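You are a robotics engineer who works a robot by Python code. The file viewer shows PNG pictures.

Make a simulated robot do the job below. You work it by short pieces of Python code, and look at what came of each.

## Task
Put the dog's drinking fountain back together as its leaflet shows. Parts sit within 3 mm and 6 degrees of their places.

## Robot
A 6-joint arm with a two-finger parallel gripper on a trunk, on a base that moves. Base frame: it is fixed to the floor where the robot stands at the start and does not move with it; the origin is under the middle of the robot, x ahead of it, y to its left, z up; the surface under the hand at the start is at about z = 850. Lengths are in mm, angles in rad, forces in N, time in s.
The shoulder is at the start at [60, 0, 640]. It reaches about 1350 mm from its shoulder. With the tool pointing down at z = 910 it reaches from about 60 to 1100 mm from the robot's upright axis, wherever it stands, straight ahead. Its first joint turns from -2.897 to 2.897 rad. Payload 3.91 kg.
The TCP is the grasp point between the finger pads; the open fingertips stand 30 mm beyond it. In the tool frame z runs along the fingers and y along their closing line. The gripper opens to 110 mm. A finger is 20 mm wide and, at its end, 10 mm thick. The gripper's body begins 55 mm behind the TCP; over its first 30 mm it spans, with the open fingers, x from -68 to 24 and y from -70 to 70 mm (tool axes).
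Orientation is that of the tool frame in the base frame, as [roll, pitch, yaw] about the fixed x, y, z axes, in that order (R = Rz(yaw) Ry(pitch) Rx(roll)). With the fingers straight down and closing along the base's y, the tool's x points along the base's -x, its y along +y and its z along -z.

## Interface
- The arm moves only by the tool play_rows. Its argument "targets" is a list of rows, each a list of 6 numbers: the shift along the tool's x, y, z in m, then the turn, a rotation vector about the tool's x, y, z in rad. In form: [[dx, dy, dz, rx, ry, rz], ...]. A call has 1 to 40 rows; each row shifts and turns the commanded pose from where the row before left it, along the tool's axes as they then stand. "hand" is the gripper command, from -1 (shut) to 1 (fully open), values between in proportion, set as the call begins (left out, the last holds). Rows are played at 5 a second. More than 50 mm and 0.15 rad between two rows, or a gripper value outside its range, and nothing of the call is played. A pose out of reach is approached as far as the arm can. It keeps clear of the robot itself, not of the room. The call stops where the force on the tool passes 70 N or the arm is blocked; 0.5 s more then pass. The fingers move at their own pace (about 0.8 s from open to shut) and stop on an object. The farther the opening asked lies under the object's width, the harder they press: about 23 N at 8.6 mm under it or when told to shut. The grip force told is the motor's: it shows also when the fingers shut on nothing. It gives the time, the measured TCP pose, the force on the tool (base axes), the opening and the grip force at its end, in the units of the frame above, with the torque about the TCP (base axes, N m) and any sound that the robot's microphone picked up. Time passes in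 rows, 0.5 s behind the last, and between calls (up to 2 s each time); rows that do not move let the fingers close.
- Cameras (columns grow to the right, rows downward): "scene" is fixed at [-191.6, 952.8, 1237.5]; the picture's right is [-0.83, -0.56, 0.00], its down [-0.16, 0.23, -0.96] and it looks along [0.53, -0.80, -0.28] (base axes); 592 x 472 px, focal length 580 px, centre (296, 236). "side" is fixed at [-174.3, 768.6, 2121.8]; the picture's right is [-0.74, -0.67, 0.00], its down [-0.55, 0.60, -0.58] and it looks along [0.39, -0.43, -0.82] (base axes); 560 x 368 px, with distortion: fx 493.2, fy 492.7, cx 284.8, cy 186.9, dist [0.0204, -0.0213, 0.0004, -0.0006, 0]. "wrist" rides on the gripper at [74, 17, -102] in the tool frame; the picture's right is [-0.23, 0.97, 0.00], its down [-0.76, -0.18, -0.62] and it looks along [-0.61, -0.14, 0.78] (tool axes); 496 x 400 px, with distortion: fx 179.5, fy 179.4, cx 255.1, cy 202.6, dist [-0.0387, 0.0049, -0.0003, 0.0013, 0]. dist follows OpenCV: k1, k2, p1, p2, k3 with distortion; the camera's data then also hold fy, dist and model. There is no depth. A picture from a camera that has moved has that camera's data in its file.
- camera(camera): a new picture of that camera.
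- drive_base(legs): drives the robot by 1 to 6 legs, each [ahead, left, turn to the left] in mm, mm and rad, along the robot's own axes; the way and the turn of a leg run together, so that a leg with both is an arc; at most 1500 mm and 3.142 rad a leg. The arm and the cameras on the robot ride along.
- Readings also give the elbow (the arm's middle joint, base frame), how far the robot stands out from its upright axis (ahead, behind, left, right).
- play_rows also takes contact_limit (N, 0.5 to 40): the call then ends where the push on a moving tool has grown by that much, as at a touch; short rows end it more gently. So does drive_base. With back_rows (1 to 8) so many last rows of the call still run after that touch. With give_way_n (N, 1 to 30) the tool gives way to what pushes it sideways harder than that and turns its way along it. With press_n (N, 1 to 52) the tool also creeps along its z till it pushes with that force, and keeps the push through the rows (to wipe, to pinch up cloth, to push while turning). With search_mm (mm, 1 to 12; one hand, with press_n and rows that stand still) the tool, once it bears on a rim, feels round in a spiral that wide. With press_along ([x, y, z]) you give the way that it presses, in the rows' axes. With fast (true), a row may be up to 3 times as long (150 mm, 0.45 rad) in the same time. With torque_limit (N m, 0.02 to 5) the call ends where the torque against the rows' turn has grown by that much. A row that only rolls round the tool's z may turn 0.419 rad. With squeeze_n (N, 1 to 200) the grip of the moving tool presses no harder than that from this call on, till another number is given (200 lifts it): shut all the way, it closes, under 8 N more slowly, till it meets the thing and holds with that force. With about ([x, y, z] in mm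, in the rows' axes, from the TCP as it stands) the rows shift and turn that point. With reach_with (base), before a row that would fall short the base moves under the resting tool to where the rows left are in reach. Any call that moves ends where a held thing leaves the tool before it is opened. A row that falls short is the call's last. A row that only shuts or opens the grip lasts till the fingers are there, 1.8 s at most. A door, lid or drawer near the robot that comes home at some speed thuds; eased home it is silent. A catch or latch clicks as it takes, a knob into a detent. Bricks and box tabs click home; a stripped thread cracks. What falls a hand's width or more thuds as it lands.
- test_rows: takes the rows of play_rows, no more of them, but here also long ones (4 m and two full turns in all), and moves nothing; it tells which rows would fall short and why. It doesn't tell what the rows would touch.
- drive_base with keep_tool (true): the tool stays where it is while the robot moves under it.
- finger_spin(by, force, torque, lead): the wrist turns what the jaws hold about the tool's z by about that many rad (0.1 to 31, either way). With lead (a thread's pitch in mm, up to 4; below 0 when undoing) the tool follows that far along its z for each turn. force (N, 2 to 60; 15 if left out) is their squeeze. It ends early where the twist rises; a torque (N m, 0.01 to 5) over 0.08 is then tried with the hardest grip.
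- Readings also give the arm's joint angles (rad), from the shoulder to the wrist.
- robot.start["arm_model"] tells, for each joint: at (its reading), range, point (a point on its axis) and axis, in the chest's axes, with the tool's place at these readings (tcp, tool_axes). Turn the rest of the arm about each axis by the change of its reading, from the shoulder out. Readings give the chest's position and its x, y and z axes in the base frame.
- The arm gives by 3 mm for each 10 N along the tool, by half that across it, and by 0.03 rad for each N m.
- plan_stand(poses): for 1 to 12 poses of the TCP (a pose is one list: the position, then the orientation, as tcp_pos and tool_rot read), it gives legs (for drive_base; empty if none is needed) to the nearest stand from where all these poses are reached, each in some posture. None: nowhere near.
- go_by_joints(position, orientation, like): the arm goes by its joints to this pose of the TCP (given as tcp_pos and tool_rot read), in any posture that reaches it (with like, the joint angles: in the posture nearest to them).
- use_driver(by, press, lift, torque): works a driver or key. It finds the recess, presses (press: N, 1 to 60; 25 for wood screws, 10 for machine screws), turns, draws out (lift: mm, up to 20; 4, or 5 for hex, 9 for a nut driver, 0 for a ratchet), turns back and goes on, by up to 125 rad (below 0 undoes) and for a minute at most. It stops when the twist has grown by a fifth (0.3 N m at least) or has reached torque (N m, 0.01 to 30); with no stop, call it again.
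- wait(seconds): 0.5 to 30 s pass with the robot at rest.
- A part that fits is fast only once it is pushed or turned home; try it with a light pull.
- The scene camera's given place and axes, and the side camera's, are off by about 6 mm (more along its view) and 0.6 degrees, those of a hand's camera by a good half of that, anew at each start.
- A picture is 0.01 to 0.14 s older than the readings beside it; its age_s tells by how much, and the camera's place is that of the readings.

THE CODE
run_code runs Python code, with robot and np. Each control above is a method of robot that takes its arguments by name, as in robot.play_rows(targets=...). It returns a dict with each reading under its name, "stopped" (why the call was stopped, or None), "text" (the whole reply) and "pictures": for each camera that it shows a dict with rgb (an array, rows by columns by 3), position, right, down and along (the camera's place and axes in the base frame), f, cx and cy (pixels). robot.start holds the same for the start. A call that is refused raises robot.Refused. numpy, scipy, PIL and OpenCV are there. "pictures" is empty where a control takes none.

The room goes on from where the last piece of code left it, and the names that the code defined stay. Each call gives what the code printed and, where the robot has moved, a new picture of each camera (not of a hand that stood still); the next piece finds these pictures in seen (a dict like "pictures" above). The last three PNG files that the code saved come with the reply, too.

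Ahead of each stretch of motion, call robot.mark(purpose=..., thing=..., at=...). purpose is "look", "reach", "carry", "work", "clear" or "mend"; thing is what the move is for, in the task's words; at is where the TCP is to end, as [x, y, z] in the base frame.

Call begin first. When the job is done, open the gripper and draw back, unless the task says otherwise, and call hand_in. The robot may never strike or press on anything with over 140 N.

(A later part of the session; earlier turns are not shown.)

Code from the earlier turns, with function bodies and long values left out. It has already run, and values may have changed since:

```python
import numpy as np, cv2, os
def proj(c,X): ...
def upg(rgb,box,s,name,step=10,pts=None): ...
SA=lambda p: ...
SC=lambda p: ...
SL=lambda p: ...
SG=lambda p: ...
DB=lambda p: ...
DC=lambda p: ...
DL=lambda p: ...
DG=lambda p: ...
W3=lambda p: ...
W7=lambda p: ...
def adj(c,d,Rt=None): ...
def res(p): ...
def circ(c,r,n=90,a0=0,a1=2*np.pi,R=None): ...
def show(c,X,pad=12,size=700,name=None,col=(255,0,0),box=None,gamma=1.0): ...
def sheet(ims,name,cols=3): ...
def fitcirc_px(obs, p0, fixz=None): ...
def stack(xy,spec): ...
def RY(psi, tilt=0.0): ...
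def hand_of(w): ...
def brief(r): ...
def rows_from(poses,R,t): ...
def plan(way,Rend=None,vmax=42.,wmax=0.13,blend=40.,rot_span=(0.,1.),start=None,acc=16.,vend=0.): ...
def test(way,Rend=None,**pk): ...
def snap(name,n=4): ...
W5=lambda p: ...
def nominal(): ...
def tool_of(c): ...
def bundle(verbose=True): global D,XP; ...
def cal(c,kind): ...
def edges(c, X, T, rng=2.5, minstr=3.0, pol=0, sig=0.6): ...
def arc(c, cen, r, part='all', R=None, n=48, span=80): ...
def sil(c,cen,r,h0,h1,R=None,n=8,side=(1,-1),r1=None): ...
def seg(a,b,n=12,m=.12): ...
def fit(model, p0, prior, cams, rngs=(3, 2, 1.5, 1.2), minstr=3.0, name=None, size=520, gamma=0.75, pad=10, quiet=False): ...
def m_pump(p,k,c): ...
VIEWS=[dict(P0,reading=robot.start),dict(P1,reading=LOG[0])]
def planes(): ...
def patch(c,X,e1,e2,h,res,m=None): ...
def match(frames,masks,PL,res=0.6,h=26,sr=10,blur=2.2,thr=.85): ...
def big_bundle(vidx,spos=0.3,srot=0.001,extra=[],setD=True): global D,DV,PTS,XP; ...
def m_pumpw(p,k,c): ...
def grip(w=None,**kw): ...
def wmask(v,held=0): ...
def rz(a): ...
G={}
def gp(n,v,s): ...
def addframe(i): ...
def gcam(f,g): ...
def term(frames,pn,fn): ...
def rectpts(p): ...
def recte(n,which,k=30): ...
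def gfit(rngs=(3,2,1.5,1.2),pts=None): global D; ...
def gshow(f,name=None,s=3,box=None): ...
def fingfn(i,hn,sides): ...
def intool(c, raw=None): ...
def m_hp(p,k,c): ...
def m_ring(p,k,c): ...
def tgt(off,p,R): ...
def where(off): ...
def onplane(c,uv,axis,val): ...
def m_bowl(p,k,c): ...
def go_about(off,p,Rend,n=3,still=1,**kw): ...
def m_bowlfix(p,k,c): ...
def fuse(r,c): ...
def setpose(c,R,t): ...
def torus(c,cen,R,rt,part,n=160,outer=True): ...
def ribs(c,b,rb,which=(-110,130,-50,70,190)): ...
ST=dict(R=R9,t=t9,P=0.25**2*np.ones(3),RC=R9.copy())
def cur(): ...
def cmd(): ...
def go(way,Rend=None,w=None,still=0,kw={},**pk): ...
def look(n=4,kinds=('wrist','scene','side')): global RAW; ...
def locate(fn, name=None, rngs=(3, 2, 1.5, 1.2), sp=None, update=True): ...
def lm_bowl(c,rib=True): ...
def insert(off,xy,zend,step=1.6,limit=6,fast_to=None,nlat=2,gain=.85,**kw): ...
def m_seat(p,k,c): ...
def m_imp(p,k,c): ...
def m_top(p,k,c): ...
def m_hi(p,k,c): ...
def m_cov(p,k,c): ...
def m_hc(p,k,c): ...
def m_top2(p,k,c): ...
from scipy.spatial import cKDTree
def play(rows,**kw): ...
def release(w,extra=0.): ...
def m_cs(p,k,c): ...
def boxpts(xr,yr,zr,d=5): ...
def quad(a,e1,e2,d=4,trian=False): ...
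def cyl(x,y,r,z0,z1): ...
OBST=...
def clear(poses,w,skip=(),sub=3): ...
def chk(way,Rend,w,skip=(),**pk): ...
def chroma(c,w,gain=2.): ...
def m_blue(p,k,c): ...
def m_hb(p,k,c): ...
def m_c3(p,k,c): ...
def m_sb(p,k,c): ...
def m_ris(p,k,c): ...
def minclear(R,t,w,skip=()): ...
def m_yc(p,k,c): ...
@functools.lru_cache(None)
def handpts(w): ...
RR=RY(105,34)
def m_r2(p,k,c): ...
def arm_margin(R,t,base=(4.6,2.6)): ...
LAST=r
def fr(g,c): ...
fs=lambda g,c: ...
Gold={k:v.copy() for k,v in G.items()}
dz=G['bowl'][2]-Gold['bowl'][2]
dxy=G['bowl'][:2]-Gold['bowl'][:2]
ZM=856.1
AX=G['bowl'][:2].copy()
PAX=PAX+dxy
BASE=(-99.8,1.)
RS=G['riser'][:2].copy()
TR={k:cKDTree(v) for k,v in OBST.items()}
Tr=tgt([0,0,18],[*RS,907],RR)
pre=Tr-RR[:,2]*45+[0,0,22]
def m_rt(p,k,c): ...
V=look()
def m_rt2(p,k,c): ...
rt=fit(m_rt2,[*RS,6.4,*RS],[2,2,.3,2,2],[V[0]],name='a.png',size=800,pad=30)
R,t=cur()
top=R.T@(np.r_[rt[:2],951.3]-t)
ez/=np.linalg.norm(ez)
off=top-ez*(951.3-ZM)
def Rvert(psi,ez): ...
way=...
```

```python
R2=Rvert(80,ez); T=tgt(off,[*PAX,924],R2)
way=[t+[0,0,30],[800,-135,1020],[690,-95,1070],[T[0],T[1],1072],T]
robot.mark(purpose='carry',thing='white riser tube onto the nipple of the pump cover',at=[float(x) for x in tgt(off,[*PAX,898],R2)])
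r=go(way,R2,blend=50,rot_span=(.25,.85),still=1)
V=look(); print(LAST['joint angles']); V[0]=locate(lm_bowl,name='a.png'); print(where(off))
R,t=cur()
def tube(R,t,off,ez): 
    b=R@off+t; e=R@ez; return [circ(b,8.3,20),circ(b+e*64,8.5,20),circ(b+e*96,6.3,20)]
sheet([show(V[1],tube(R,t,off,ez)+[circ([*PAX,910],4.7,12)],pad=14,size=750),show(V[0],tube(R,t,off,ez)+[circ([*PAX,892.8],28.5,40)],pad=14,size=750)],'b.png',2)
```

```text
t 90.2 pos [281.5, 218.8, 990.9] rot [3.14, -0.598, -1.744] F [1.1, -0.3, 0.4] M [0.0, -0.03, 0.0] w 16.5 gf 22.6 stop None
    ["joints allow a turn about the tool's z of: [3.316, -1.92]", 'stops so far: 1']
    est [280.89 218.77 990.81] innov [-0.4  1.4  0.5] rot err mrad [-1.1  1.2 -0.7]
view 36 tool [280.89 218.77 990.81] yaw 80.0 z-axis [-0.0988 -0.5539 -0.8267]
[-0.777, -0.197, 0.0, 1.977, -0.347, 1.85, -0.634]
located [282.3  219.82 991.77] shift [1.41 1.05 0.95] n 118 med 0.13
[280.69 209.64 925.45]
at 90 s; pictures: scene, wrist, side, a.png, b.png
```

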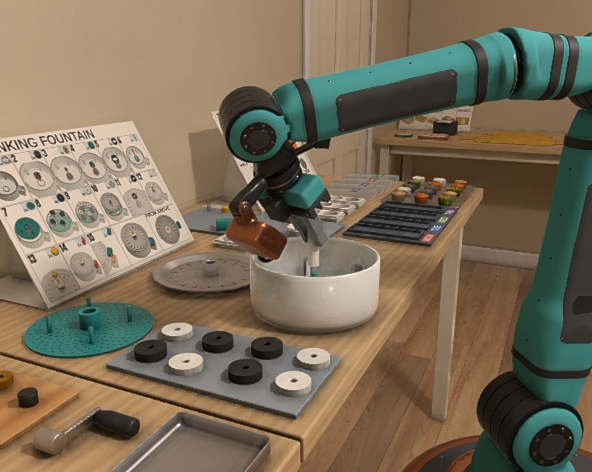

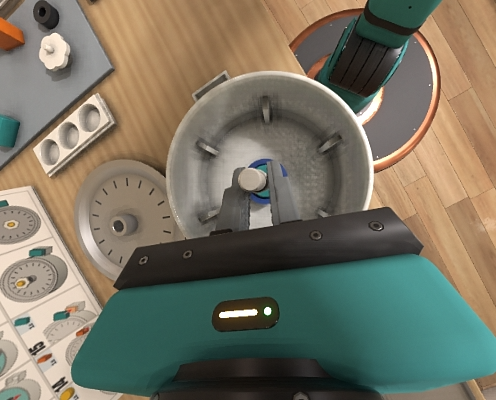

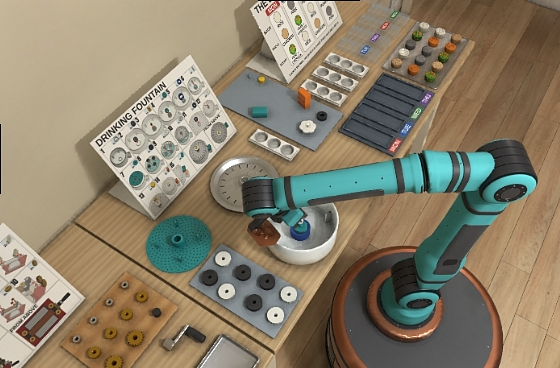

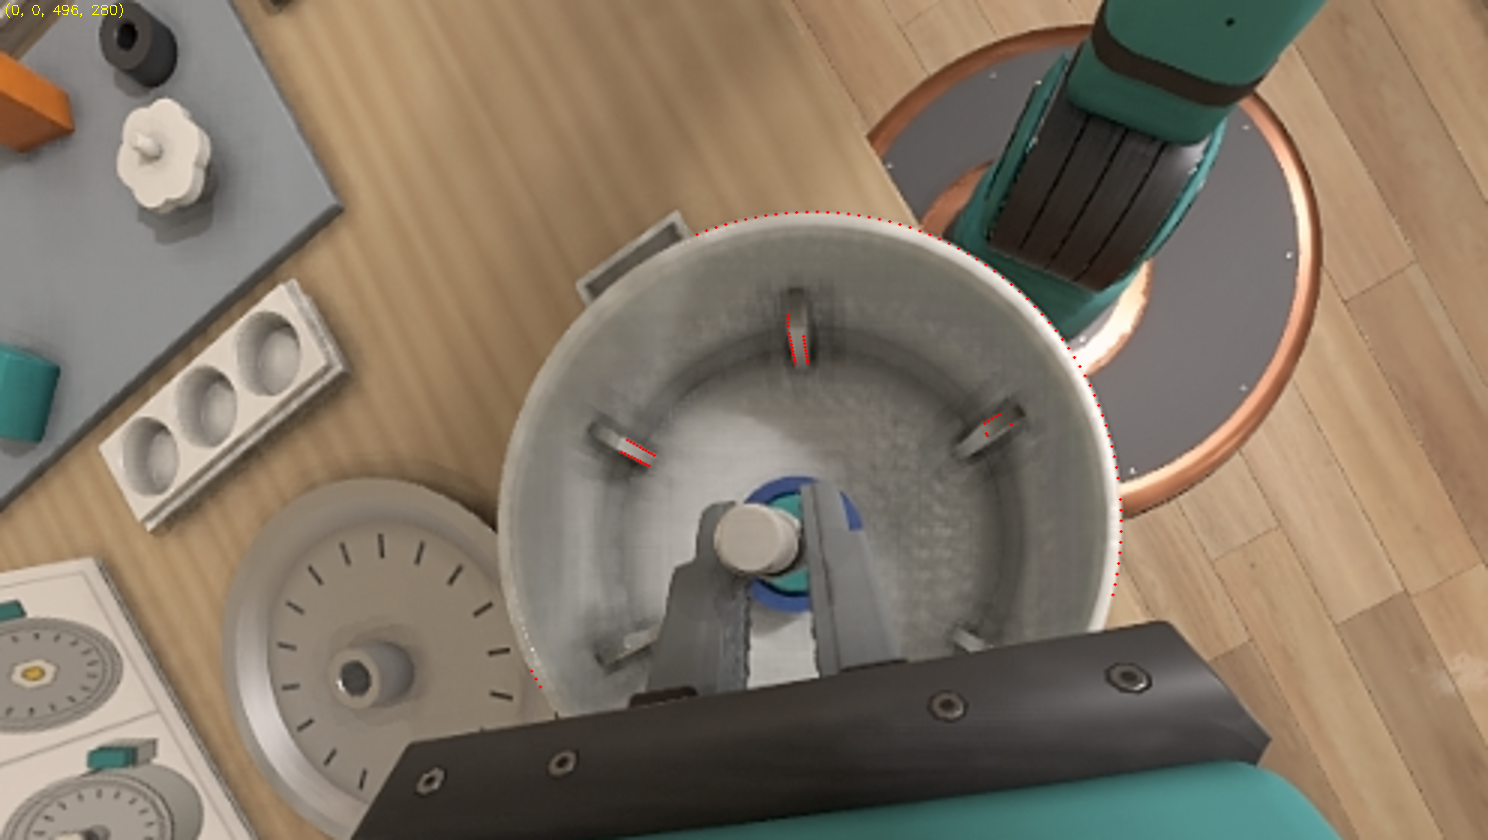

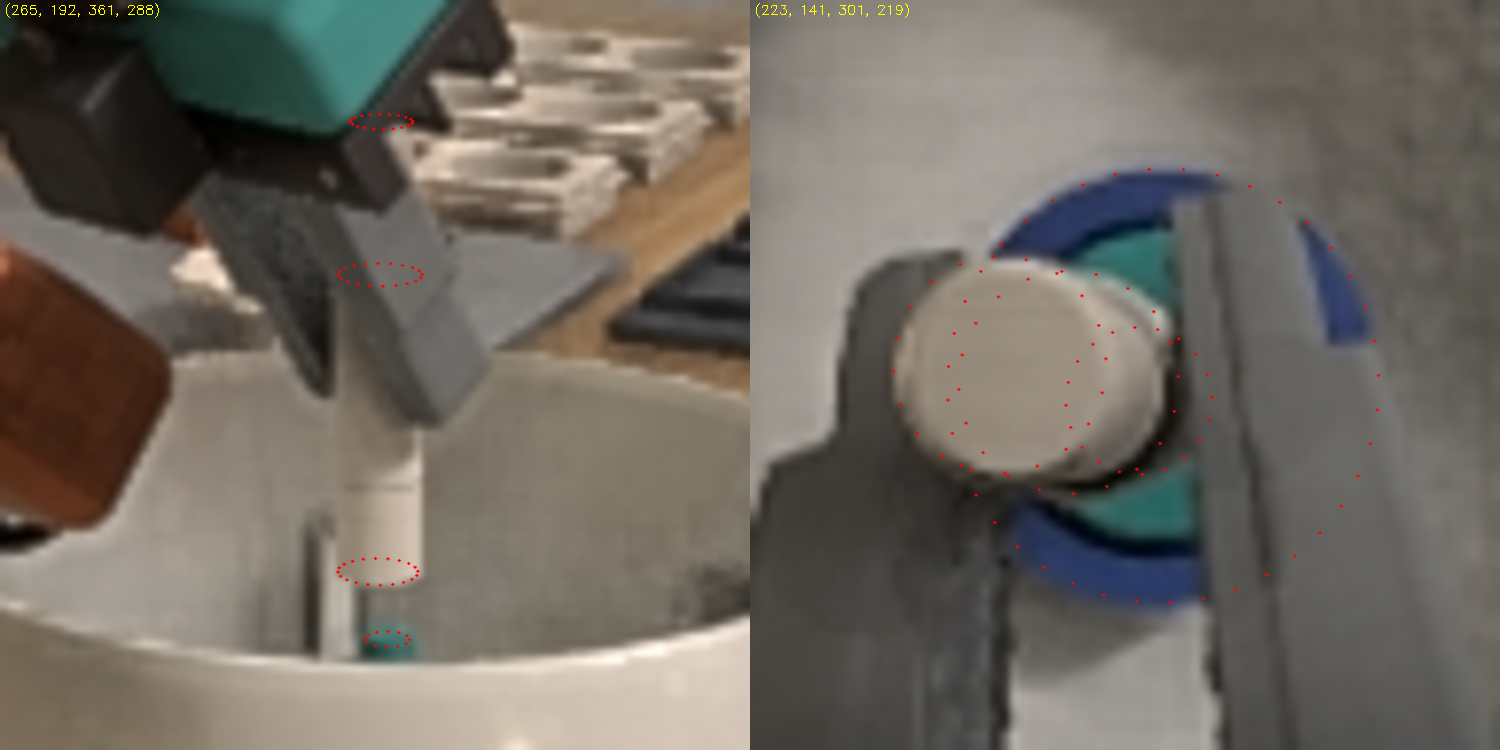

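```python
def lm_bowl(c,rib=True):
    b=G['bowl']; return [torus(c,b[:3],b[3],b[4],(-179,179),260)]+(ribs(c,b,G['ribs']) if rib else [])
V[0]=locate(lm_bowl,sp=1.); print(where(off))
def m_cv(p,k,c): return [arc(c,[p[0],p[1],896.5],p[2],n=120)]
def fitmask(model,p0,prior,c,**kw):
    m=wmask(VIEWS[-1])
    def mm(p,k,cc):
        out=[]
        for e,e0 in zip(model(p,k,cc),model(np.array(p0,float),k,cc)):
            u=proj(cc,e0[0]); ok=(m[np.clip(u[:,1],0,399).astype(int),np.clip(u[:,0],0,495).astype(int)]>0); out.append((e[0][ok],e[1][ok]))
        return out
    return fit(mm,p0,prior,[c],**kw)
r=insert(off,PAX,913.2,step=3.1,limit=4,nlat=2,gain=.9)
V=look(8); V[0]=locate(lm_bowl); print(where(off),PAX)
R,t=cur()
sheet([show(V[1],tube(R,t,off,ez)[:1]+[circ([*PAX,905],4.7,12)],pad=12,size=750),show(V[0],[circ([*PAX,896.5],19.9,40),circ([*PAX,892.8],28.5,40)],pad=14,size=750)],'b.png',2)
```

```text
located [282.21 219.83 991.61] shift [-0.1   0.01 -0.15] n 210 med 0.09
[280.59 209.64 925.3 ]
lateral [-0.75 -2.1 ]
t 91.5 pos [282.2, 215.2, 978.6] rot [3.14, -0.598, -1.744] F [0.0, 0.5, -0.6] M [0.02, 0.04, 0.0] w 16.5 gf 23.0 stop None
    ["joints allow a turn about the tool's z of: [3.316, -2.094]", 'stops so far: 1']
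    est [281.23 217.01 978.92] innov [-0.6 -1.8 -1.5] rot err mrad [-0.7  1.2 -1.8]
part at [279.59 206.84 912.61]
view 37 tool [281.23 217.01 978.92] yaw 80.07 z-axis [-0.0985 -0.5541 -0.8266]
located [281.89 217.04 978.82] shift [ 0.66  0.03 -0.1 ] n 214 med 0.11
[280.28 206.86 912.51] [279.75483929 207.30738662]
at 92 s; pictures: scene, wrist, side, b.png
```

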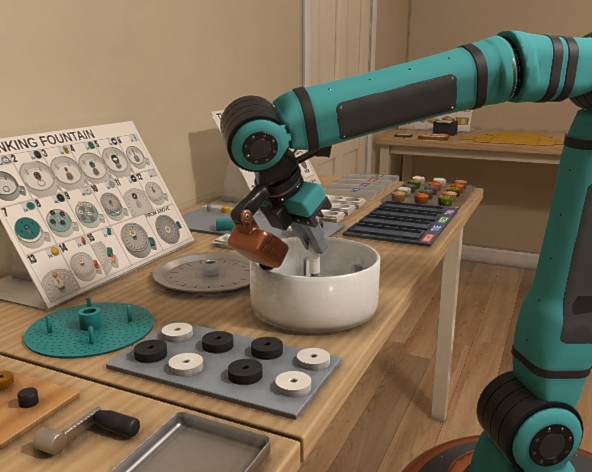

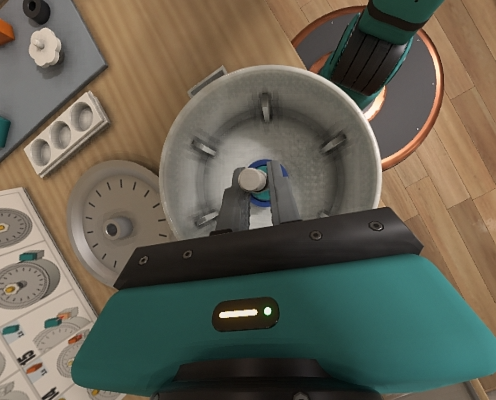

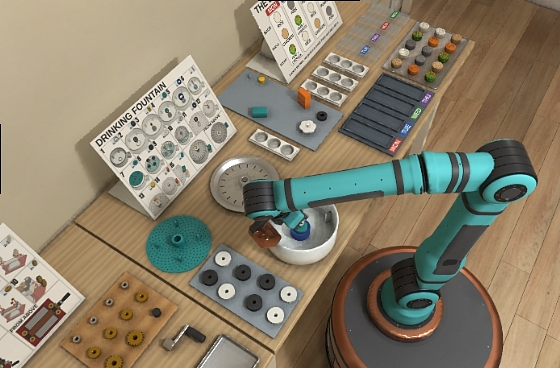

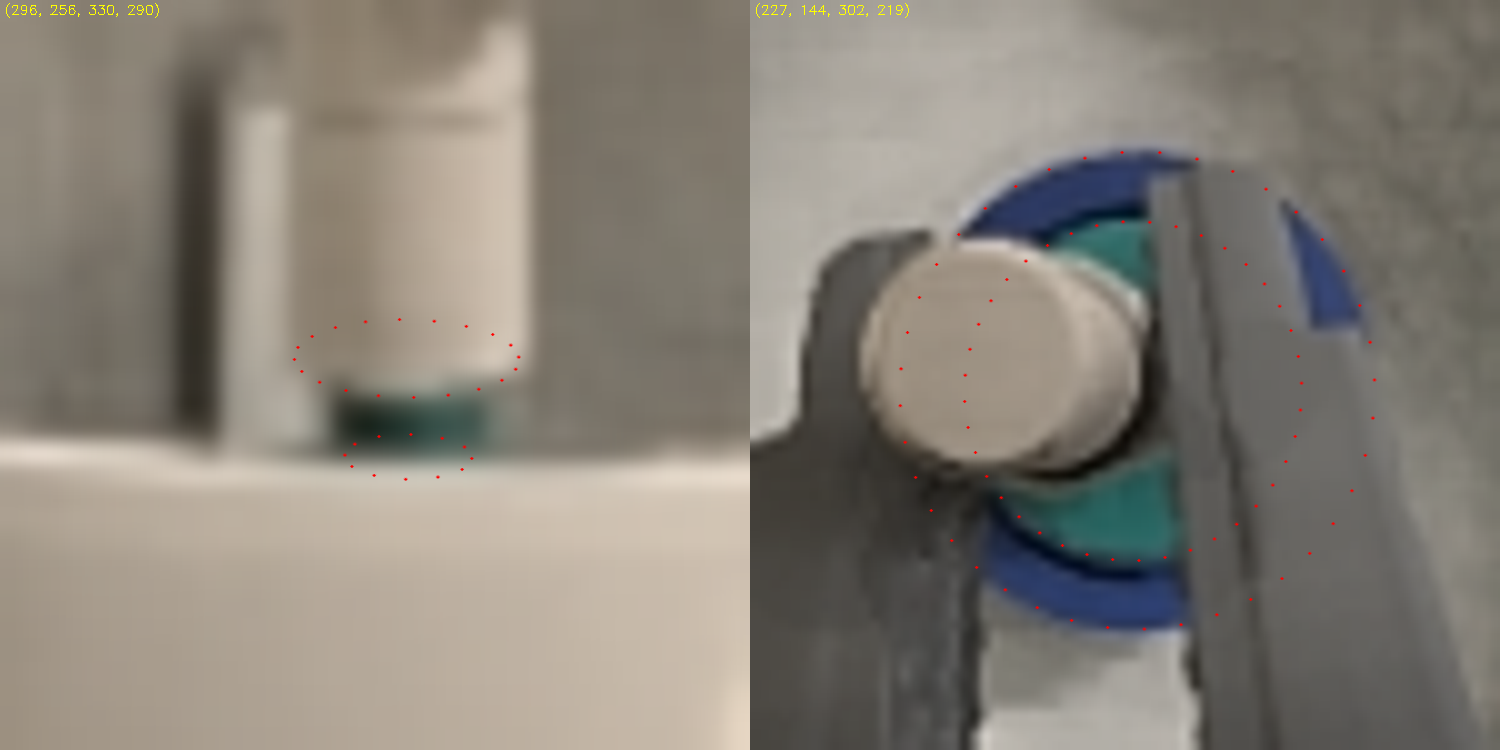

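```python
r=insert(off,PAX,901,step=1.5,limit=8,nlat=1,gain=.7)
V=look(8); V[0]=locate(lm_bowl); print(where(off),PAX)
R,t=cur(); H=handpts(17)['housing']@R.T+t; print('gap',TR['bowl'].query(H)[0].min())
a=upg(V[1]['rgb'],(220,215,335,295),7,None); b=upg(V[2]['rgb'],(240,200,320,260),10,None); sheet([a,b],'a.png',2)
```

```text
lateral [-0.37  0.32]
t 93.4 pos [280.2, 217.3, 968.0] rot [3.138, -0.598, -1.744] F [1.5, -0.3, -0.1] M [-0.01, -0.01, 0.01] w 16.5 gf 22.7 stop None
    ["joints allow a turn about the tool's z of: [3.316, -2.094]", 'stops so far: 1']
    est [280.47 216.93 967.51] innov [-2.7 -1.1  0.5] rot err mrad [-2.2  1.1 -1.3]
part at [278.74 206.77 901.19]
view 38 tool [280.47 216.93 967.51] yaw 79.99 z-axis [-0.1    -0.5538 -0.8266]
located [281.4  217.54 968.4 ] shift [0.94 0.61 0.89] n 209 med 0.11
[279.69 207.36 902.09] [279.75483929 207.30738662]
gap 5.157335015897459
at 93 s; pictures: scene, wrist, side, a.png
```

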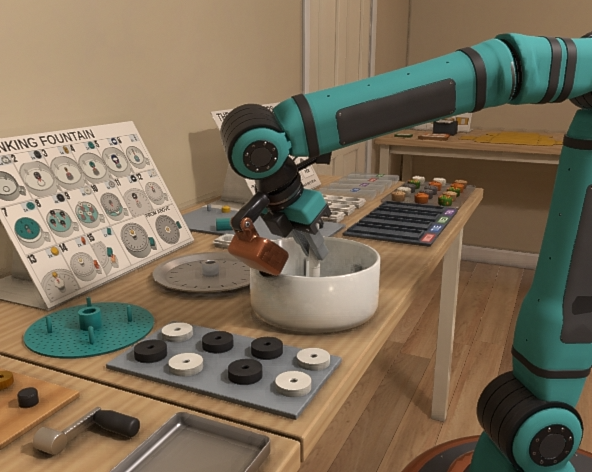

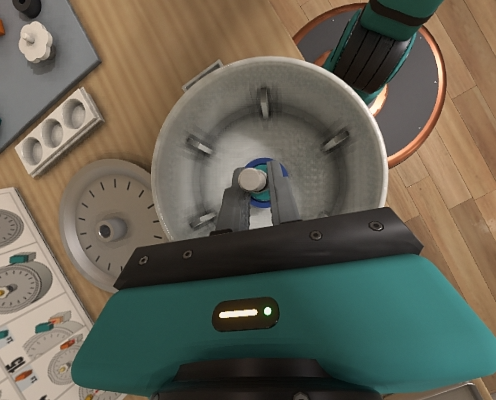

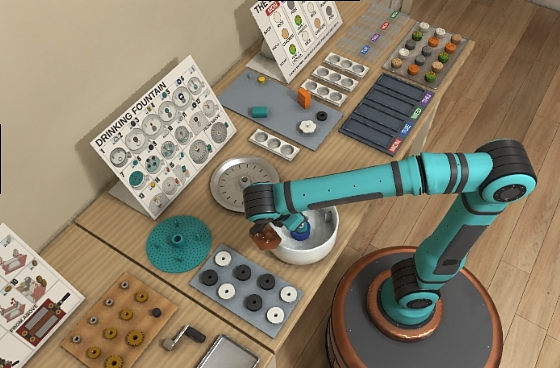

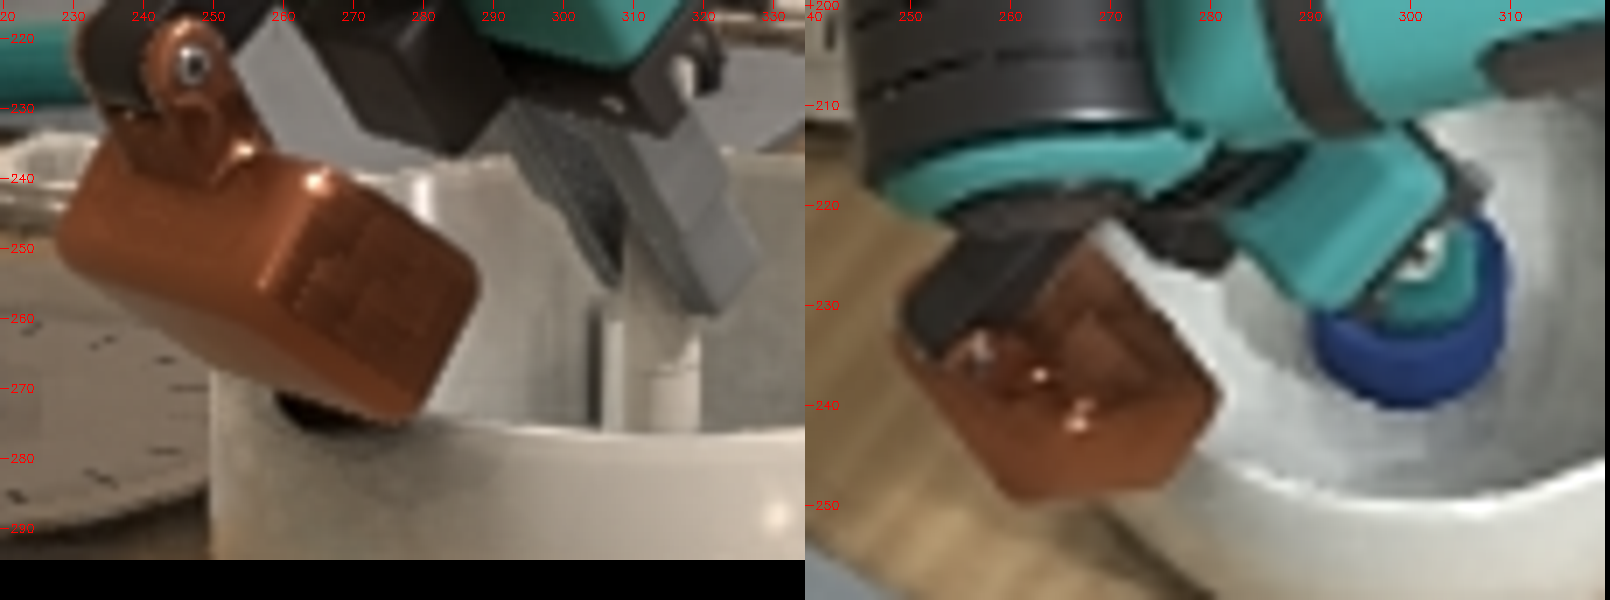

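```python
robot.mark(purpose='work',thing='press the riser tube home',at=[281.4,217.5,964.5])
r=insert(off,where(off)[:2],895,step=1.,limit=7,nlat=1,gain=0)
V=look(8); V[0]=locate(lm_bowl,rngs=(4,3,2,1.2)); print(where(off),PAX)
```

```text
lateral [-0. -0.]
t 95.2 pos [279.5, 217.6, 963.1] rot [3.14, -0.598, -1.744] F [0.2, 0.6, -0.4] M [0.01, -0.03, 0.0] w 16.5 gf 23.4 stop stopped in row 6: the force on the tool changed by as much as was asked; the commanded pose now lies on the row's line, as far along as the tool got
    ["joints allow a turn about the tool's z of: [3.316, -2.094]", 'heard: snap, pop', 'stops so far: 1', "stopped in row 6: the force on the tool changed by as much as was asked; the commanded pose now lies on the row's line, as far along as the tool got"]
    est [279.18 216.73 963.71] innov [-2.8 -1.   2.4] rot err mrad [-0.8  0.9 -1.5]
part at [277.54 206.58 897.4 ]
view 39 tool [279.18 216.73 963.71] yaw 80.04 z-axis [-0.0986 -0.5538 -0.8268]
located [281.25 217.27 965.07] shift [2.06 0.54 1.36] n 211 med 0.13
[279.62 207.1  898.76] [279.75483929 207.30738662]
at 95 s; pictures: scene, wrist, side
```

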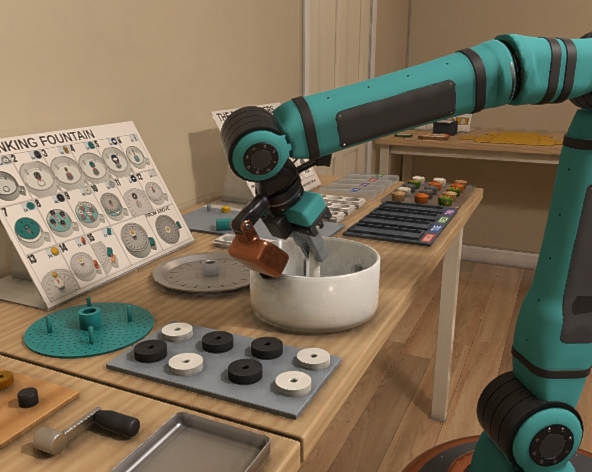

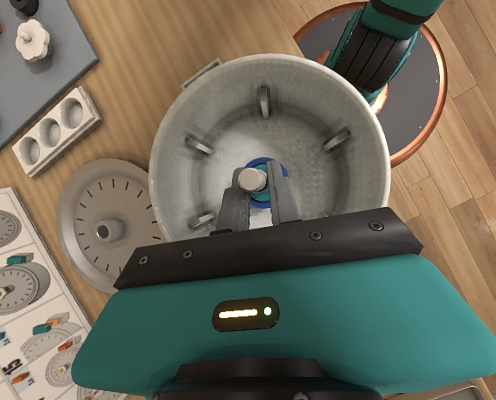

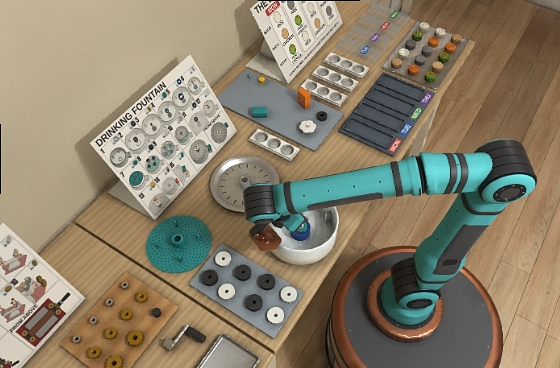

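```python
RC,t=cmd()
r=play(rows_from([(RC,t+[0,0,-d]) for d in (.8,1.6,2.4,3.0,3.0)],RC,t),contact_limit=15)
V=look(8); V[0]=locate(lm_bowl,rngs=(4,3,2,1.2),sp=1.); print(where(off),PAX)
R,t=cur()
sheet([show(V[1],tube(R,t,off,ez),pad=12,size=750),show(V[0],[circ([*PAX,896.5],19.9,40),circ([*PAX,892.8],28.5,40)]+tube(R,t,off,ez)[2:],pad=14,size=750)],'b.png',2)
```

```text
t 96.3 pos [279.6, 217.8, 963.0] rot [3.139, -0.601, -1.742] F [-0.2, -1.8, 9.4] M [-0.1, 0.05, 0.02] w 16.5 gf 22.9 stop None
    ["joints allow a turn about the tool's z of: [3.316, -2.094]", 'stops so far: 1']
    est [280.54 217.11 962.69] innov [-2.  -0.4  1.7] rot err mrad [-0.6  3.6 -2.1]
    loaded: z 963.82
view 40 tool [280.54 217.11 963.82] yaw 80.08 z-axis [-0.0988 -0.5561 -0.8252]
located [281.3  217.62 965.01] shift [0.76 0.51 1.19] n 213 med 0.15
[279.64 207.27 898.73] [279.75483929 207.30738662]
at 96 s; pictures: scene, wrist, side, b.png
```

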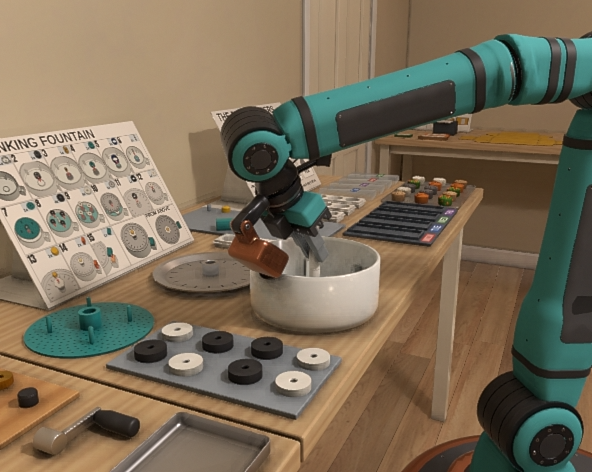

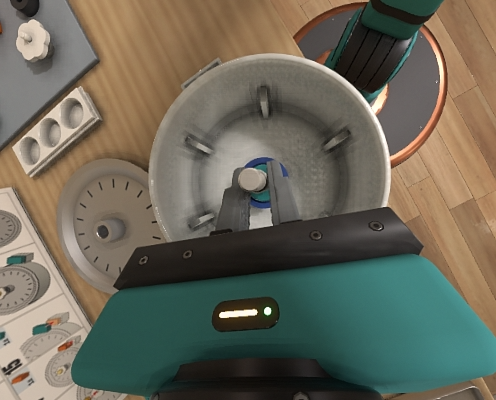

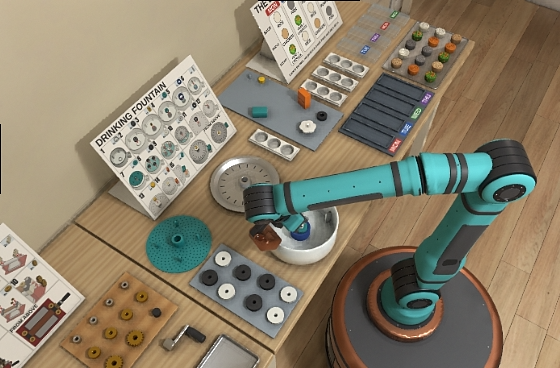

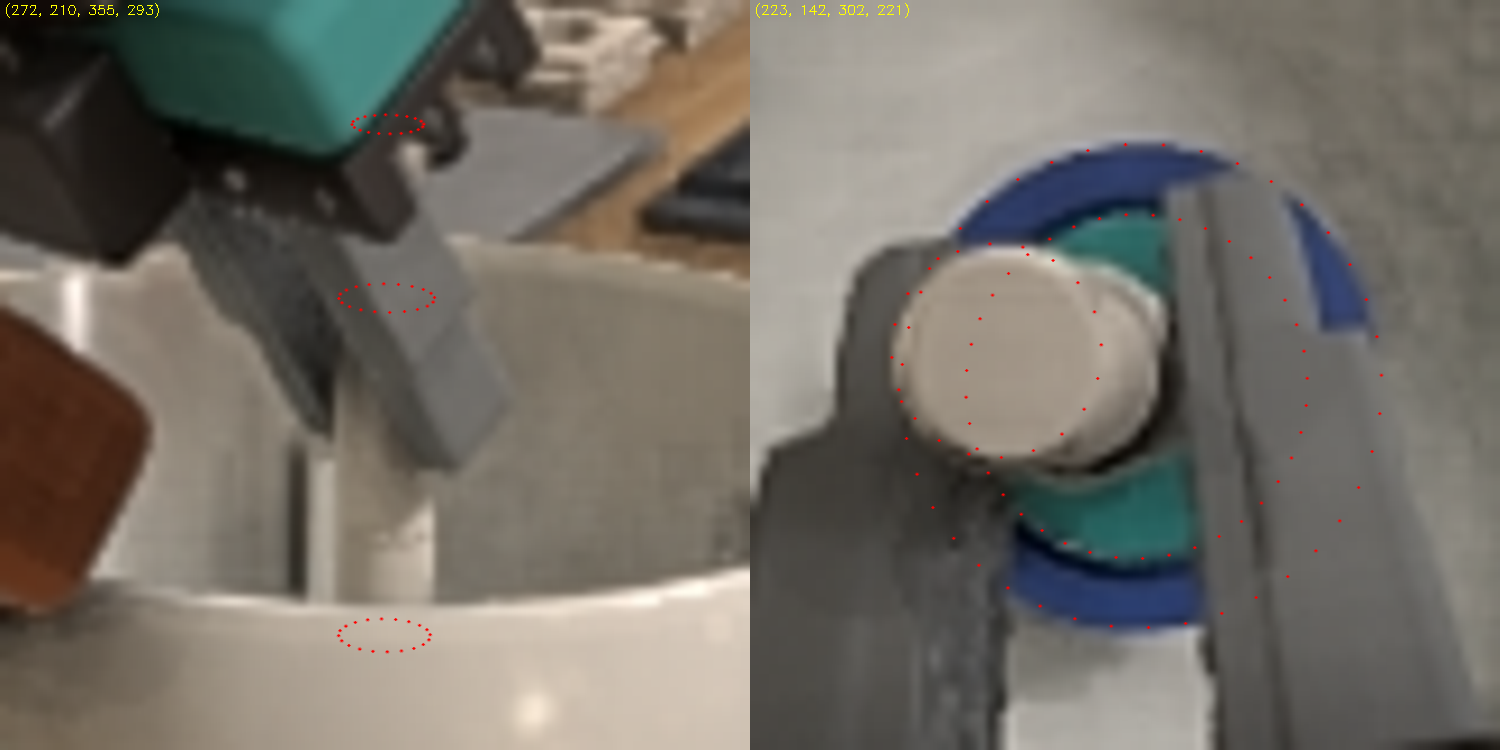

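```python
robot.mark(purpose='work',thing='light pull to try the riser tube',at=[281.3,217.6,965.5])
RC,t=cmd()
r=play(rows_from([(RC,t+[0,0,d]) for d in (1.5,3,3.9,3.9,3.9,3.9)],RC,t))
V=look(8); V[0]=locate(lm_bowl,rngs=(4,3,2,1.2),sp=1.); print(where(off),PAX)
```

```text
t 97.6 pos [279.2, 217.3, 963.1] rot [3.139, -0.599, -1.744] F [-0.4, 0.1, 0.0] M [0.01, -0.01, -0.01] w 16.5 gf 22.9 stop None
    ['mean force: [-0.14, 0.25, 0.28]', "joints allow a turn about the tool's z of: [3.316, -2.094]", 'stops so far: 1']
    est [279.99 216.86 963.58] innov [-1.8 -1.1 -5.4] rot err mrad [-0.8  2.2 -0.9]
view 41 tool [279.99 216.86 963.58] yaw 80.02 z-axis [-0.0987 -0.5549 -0.826 ]
located [280.92 217.22 965.11] shift [0.92 0.36 1.53] n 208 med 0.13
[279.28 206.96 898.81] [279.75483929 207.30738662]
at 98 s; pictures: scene, wrist, side
```

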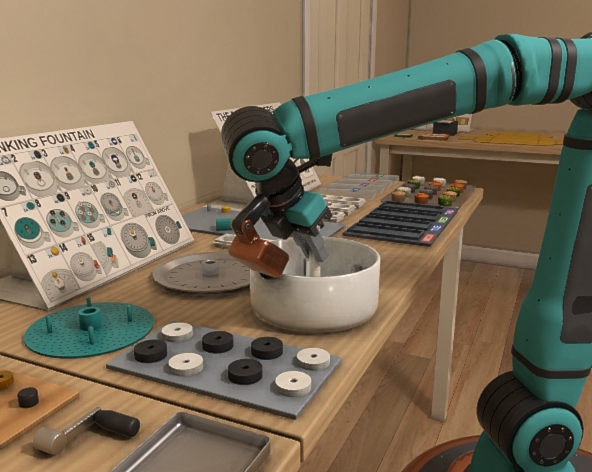

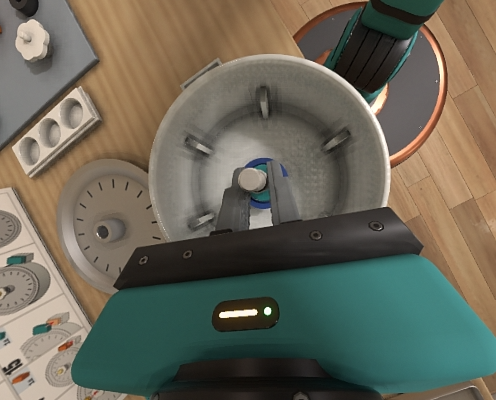

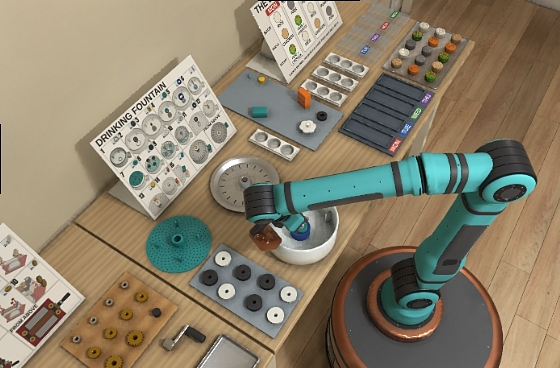

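```python
RC,t=cmd()
r=play(rows_from([(RC,t+[0,0,d]) for d in (.7,1.3,1.3,1.3,1.3,1.3)],RC,t))
V=look(8); V[0]=locate(lm_bowl,rngs=(4,3,2,1.2),sp=1.); print(where(off),PAX)
sheet([upg(VIEWS[i]['side']['rgb'],(283,212,319,248),14,None) for i in (39,41,42)],'a.png')
```

```text
t 98.9 pos [280.2, 217.1, 966.8] rot [3.139, -0.599, -1.744] F [-0.1, -0.2, -0.6] M [-0.01, -0.01, -0.03] w 16.5 gf 23.2 stop None
    ['mean force: [0.07, -0.02, -0.02]', "joints allow a turn about the tool's z of: [3.316, -2.094]", 'stops so far: 1']
    est [280.3  217.02 966.53] innov [-1.8 -0.6  0.4] rot err mrad [-1.9  1.3 -1.3]
view 42 tool [280.3  217.02 966.53] yaw 80.0 z-axis [-0.0997 -0.554  -0.8265]
located [281.11 217.28 967.24] shift [0.8  0.26 0.71] n 209 med 0.11
[279.41 207.09 900.93] [279.75483929 207.30738662]
at 99 s; pictures: scene, wrist, side, a.png
```

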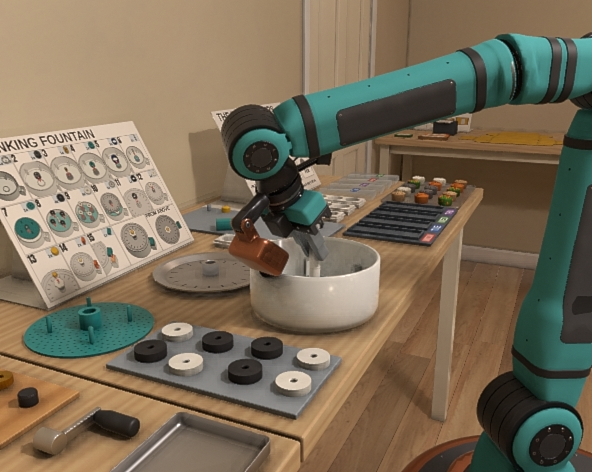

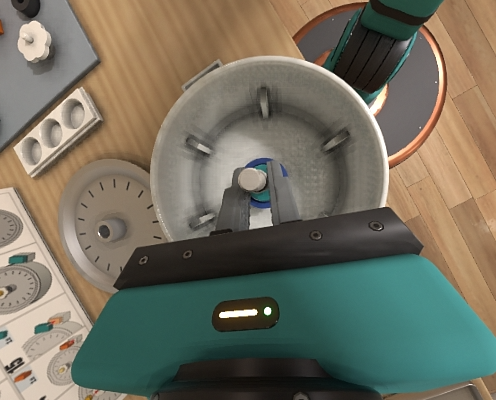

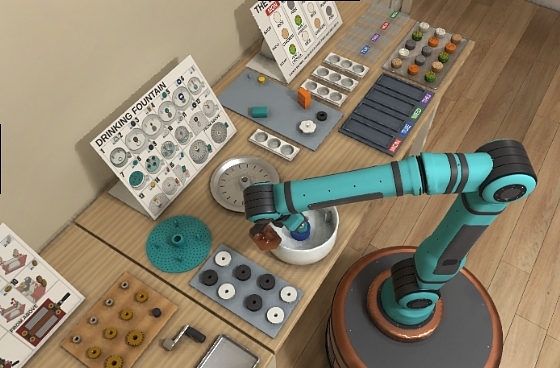

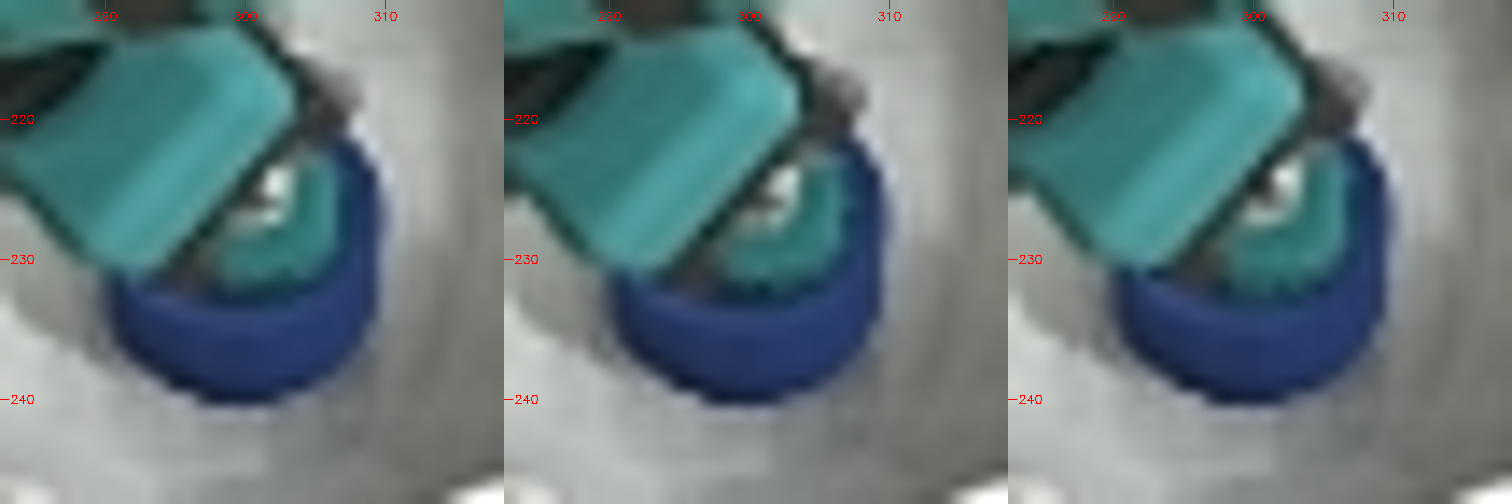

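```python
robot.mark(purpose='mend',thing='press the riser tube home again',at=[281.3,217.5,964.5])
RC,t=cmd(); d=(PAX-where(off)[:2])*.7
r=play(rows_from([(RC,t+[d[0],d[1],-z]) for z in (1,2,3,4,5,6,6.6,6.6)],RC,t))
V=look(8); V[0]=locate(lm_bowl,rngs=(4,3,2,1.2),sp=1.); print(where(off),PAX)
```

```text
t 100.6 pos [281.0, 217.4, 965.2] rot [3.141, -0.601, -1.744] F [-1.3, -0.2, 12.6] M [-0.1, 0.05, -0.01] w 16.5 gf 22.7 stop None
    ["joints allow a turn about the tool's z of: [3.316, -2.094]", 'stops so far: 1']
    est [280.78 217.12 962.1 ] innov [-1.5 -0.8  3.9] rot err mrad [-0.   4.5 -0.6]
    loaded: z 964.57
view 43 tool [280.78 217.12 964.57] yaw 80.03 z-axis [-0.0983 -0.5569 -0.8248]
located [281.11 217.56 965.  ] shift [0.33 0.44 0.43] n 210 med 0.11
[279.51 207.15 898.72] [279.75483929 207.30738662]
at 101 s; pictures: scene, wrist, side
```

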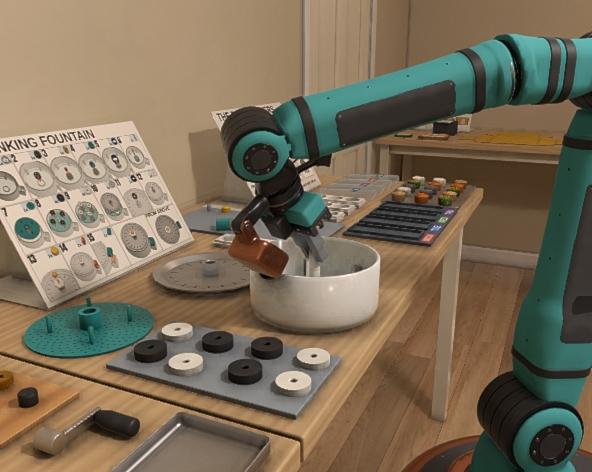

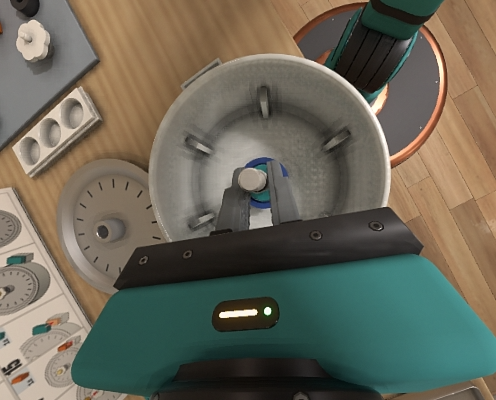

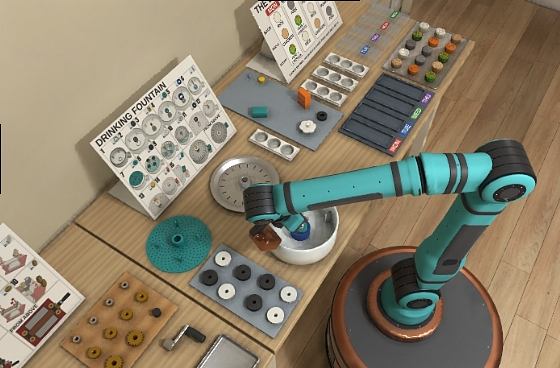

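```python
bx=(286,215,316,245)
def cr(i): return VIEWS[i]['side']['rgb'].astype(float)
def nd(i,j):
    a,b=cr(i),cr(j); ref=(slice(236,246),slice(290,312)); b=b*(a[ref].mean((0,1))/b[ref].mean((0,1))); return np.clip(128+3*(b-a),0,255).astype(np.uint8)
sheet([upg(nd(41,42),bx,16,None),upg(nd(41,43),bx,16,None),upg(nd(38,39),bx,16,None),upg(VIEWS[41]['side']['rgb'],bx,16,None),upg(VIEWS[42]['side']['rgb'],bx,16,None),upg(VIEWS[38]['side']['rgb'],bx,16,None)],'a.png')
for i in (37,38,39,41,42,43):
    a=cr(i); g=(a[226:238,299:304,1]-a[226:238,299:304,0]).mean(1); print(i,np.round(g).astype(int),np.round(a[226:238,299:304,1].mean(1)).astype(int))
```

```text
37 [53 64 72 75 71 58 40 28 22 20 18 18] [ 97 103 115 120 122 105  68  52  70  65  56  55]
38 [20 32 49 60 59 51 38 28 23 20 19 18] [132 155  94 103 112 100  69  52  68  65  56  55]
39 [20 28 44 58 61 51 36 26 22 20 18 18] [100 143 116 110 117 101  67  51  68  65  56  55]
41 [19 25 40 55 59 50 37 27 22 20 18 18] [ 94 126 116 107 115 102  63  50  67  64  56  55]
42 [20 31 49 61 62 54 43 32 24 20 18 18] [114 143 111 111 118 102  80  62  67  65  56  55]
43 [20 26 41 57 61 52 38 27 22 20 19 18] [ 96 139 124 108 116 109  65  52  67  64  56  55]
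at 101 s; pictures: a.png
```

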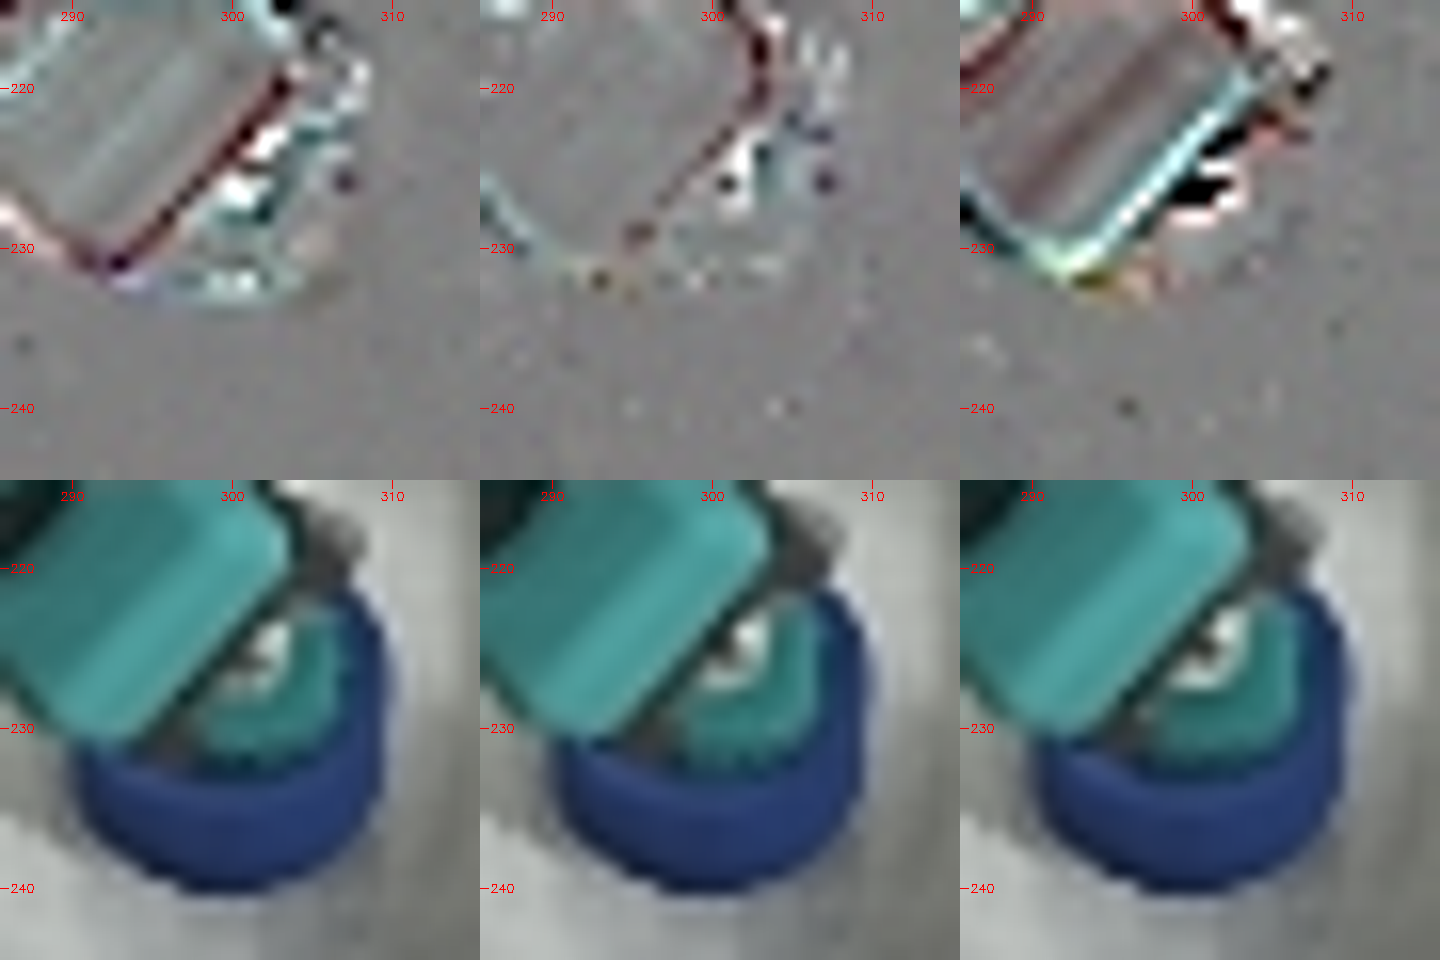

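```python
robot.mark(purpose='mend',thing='lift the loosened pump cover to seat it afresh',at=[281.2,217.5,973])
RC,t=cmd()
r=play(rows_from([(RC,t+[0,0,z]) for z in (2.5,5.5,9,11.5,12.3)]+[(RC,t+[0,0,12.3])]*5,RC,t))
V=look(8); V[0]=locate(lm_bowl,rngs=(4,3,2,1.2),sp=1.); print(where(off),PAX)
sheet([upg(V[2]['rgb'],(283,208,319,248),14,None),upg(V[1]['rgb'],(296,245,336,285),14,None),upg(V[0]['rgb'],(228,148,298,218),8,None)],'a.png')
```

```text
t 102.7 pos [282.0, 216.9, 972.8] rot [3.14, -0.599, -1.745] F [-0.4, -0.9, -0.2] M [-0.04, -0.01, 0.0] w 16.5 gf 23.1 stop None
    ['mean force: [-0.03, -0.25, -0.23]', "joints allow a turn about the tool's z of: [3.316, -2.094]", 'stops so far: 1']
    est [281.06 217.24 972.97] innov [-0.1 -0.4 -4.4] rot err mrad [-1.2  2.1 -0. ]
view 44 tool [281.06 217.24 972.97] yaw 79.96 z-axis [-0.0992 -0.5547 -0.8261]
located [281.86 218.03 973.15] shift [0.8  0.79 0.19] n 210 med 0.1
[280.25 207.77 906.85] [279.75483929 207.30738662]
at 103 s; pictures: scene, wrist, side, a.png
```

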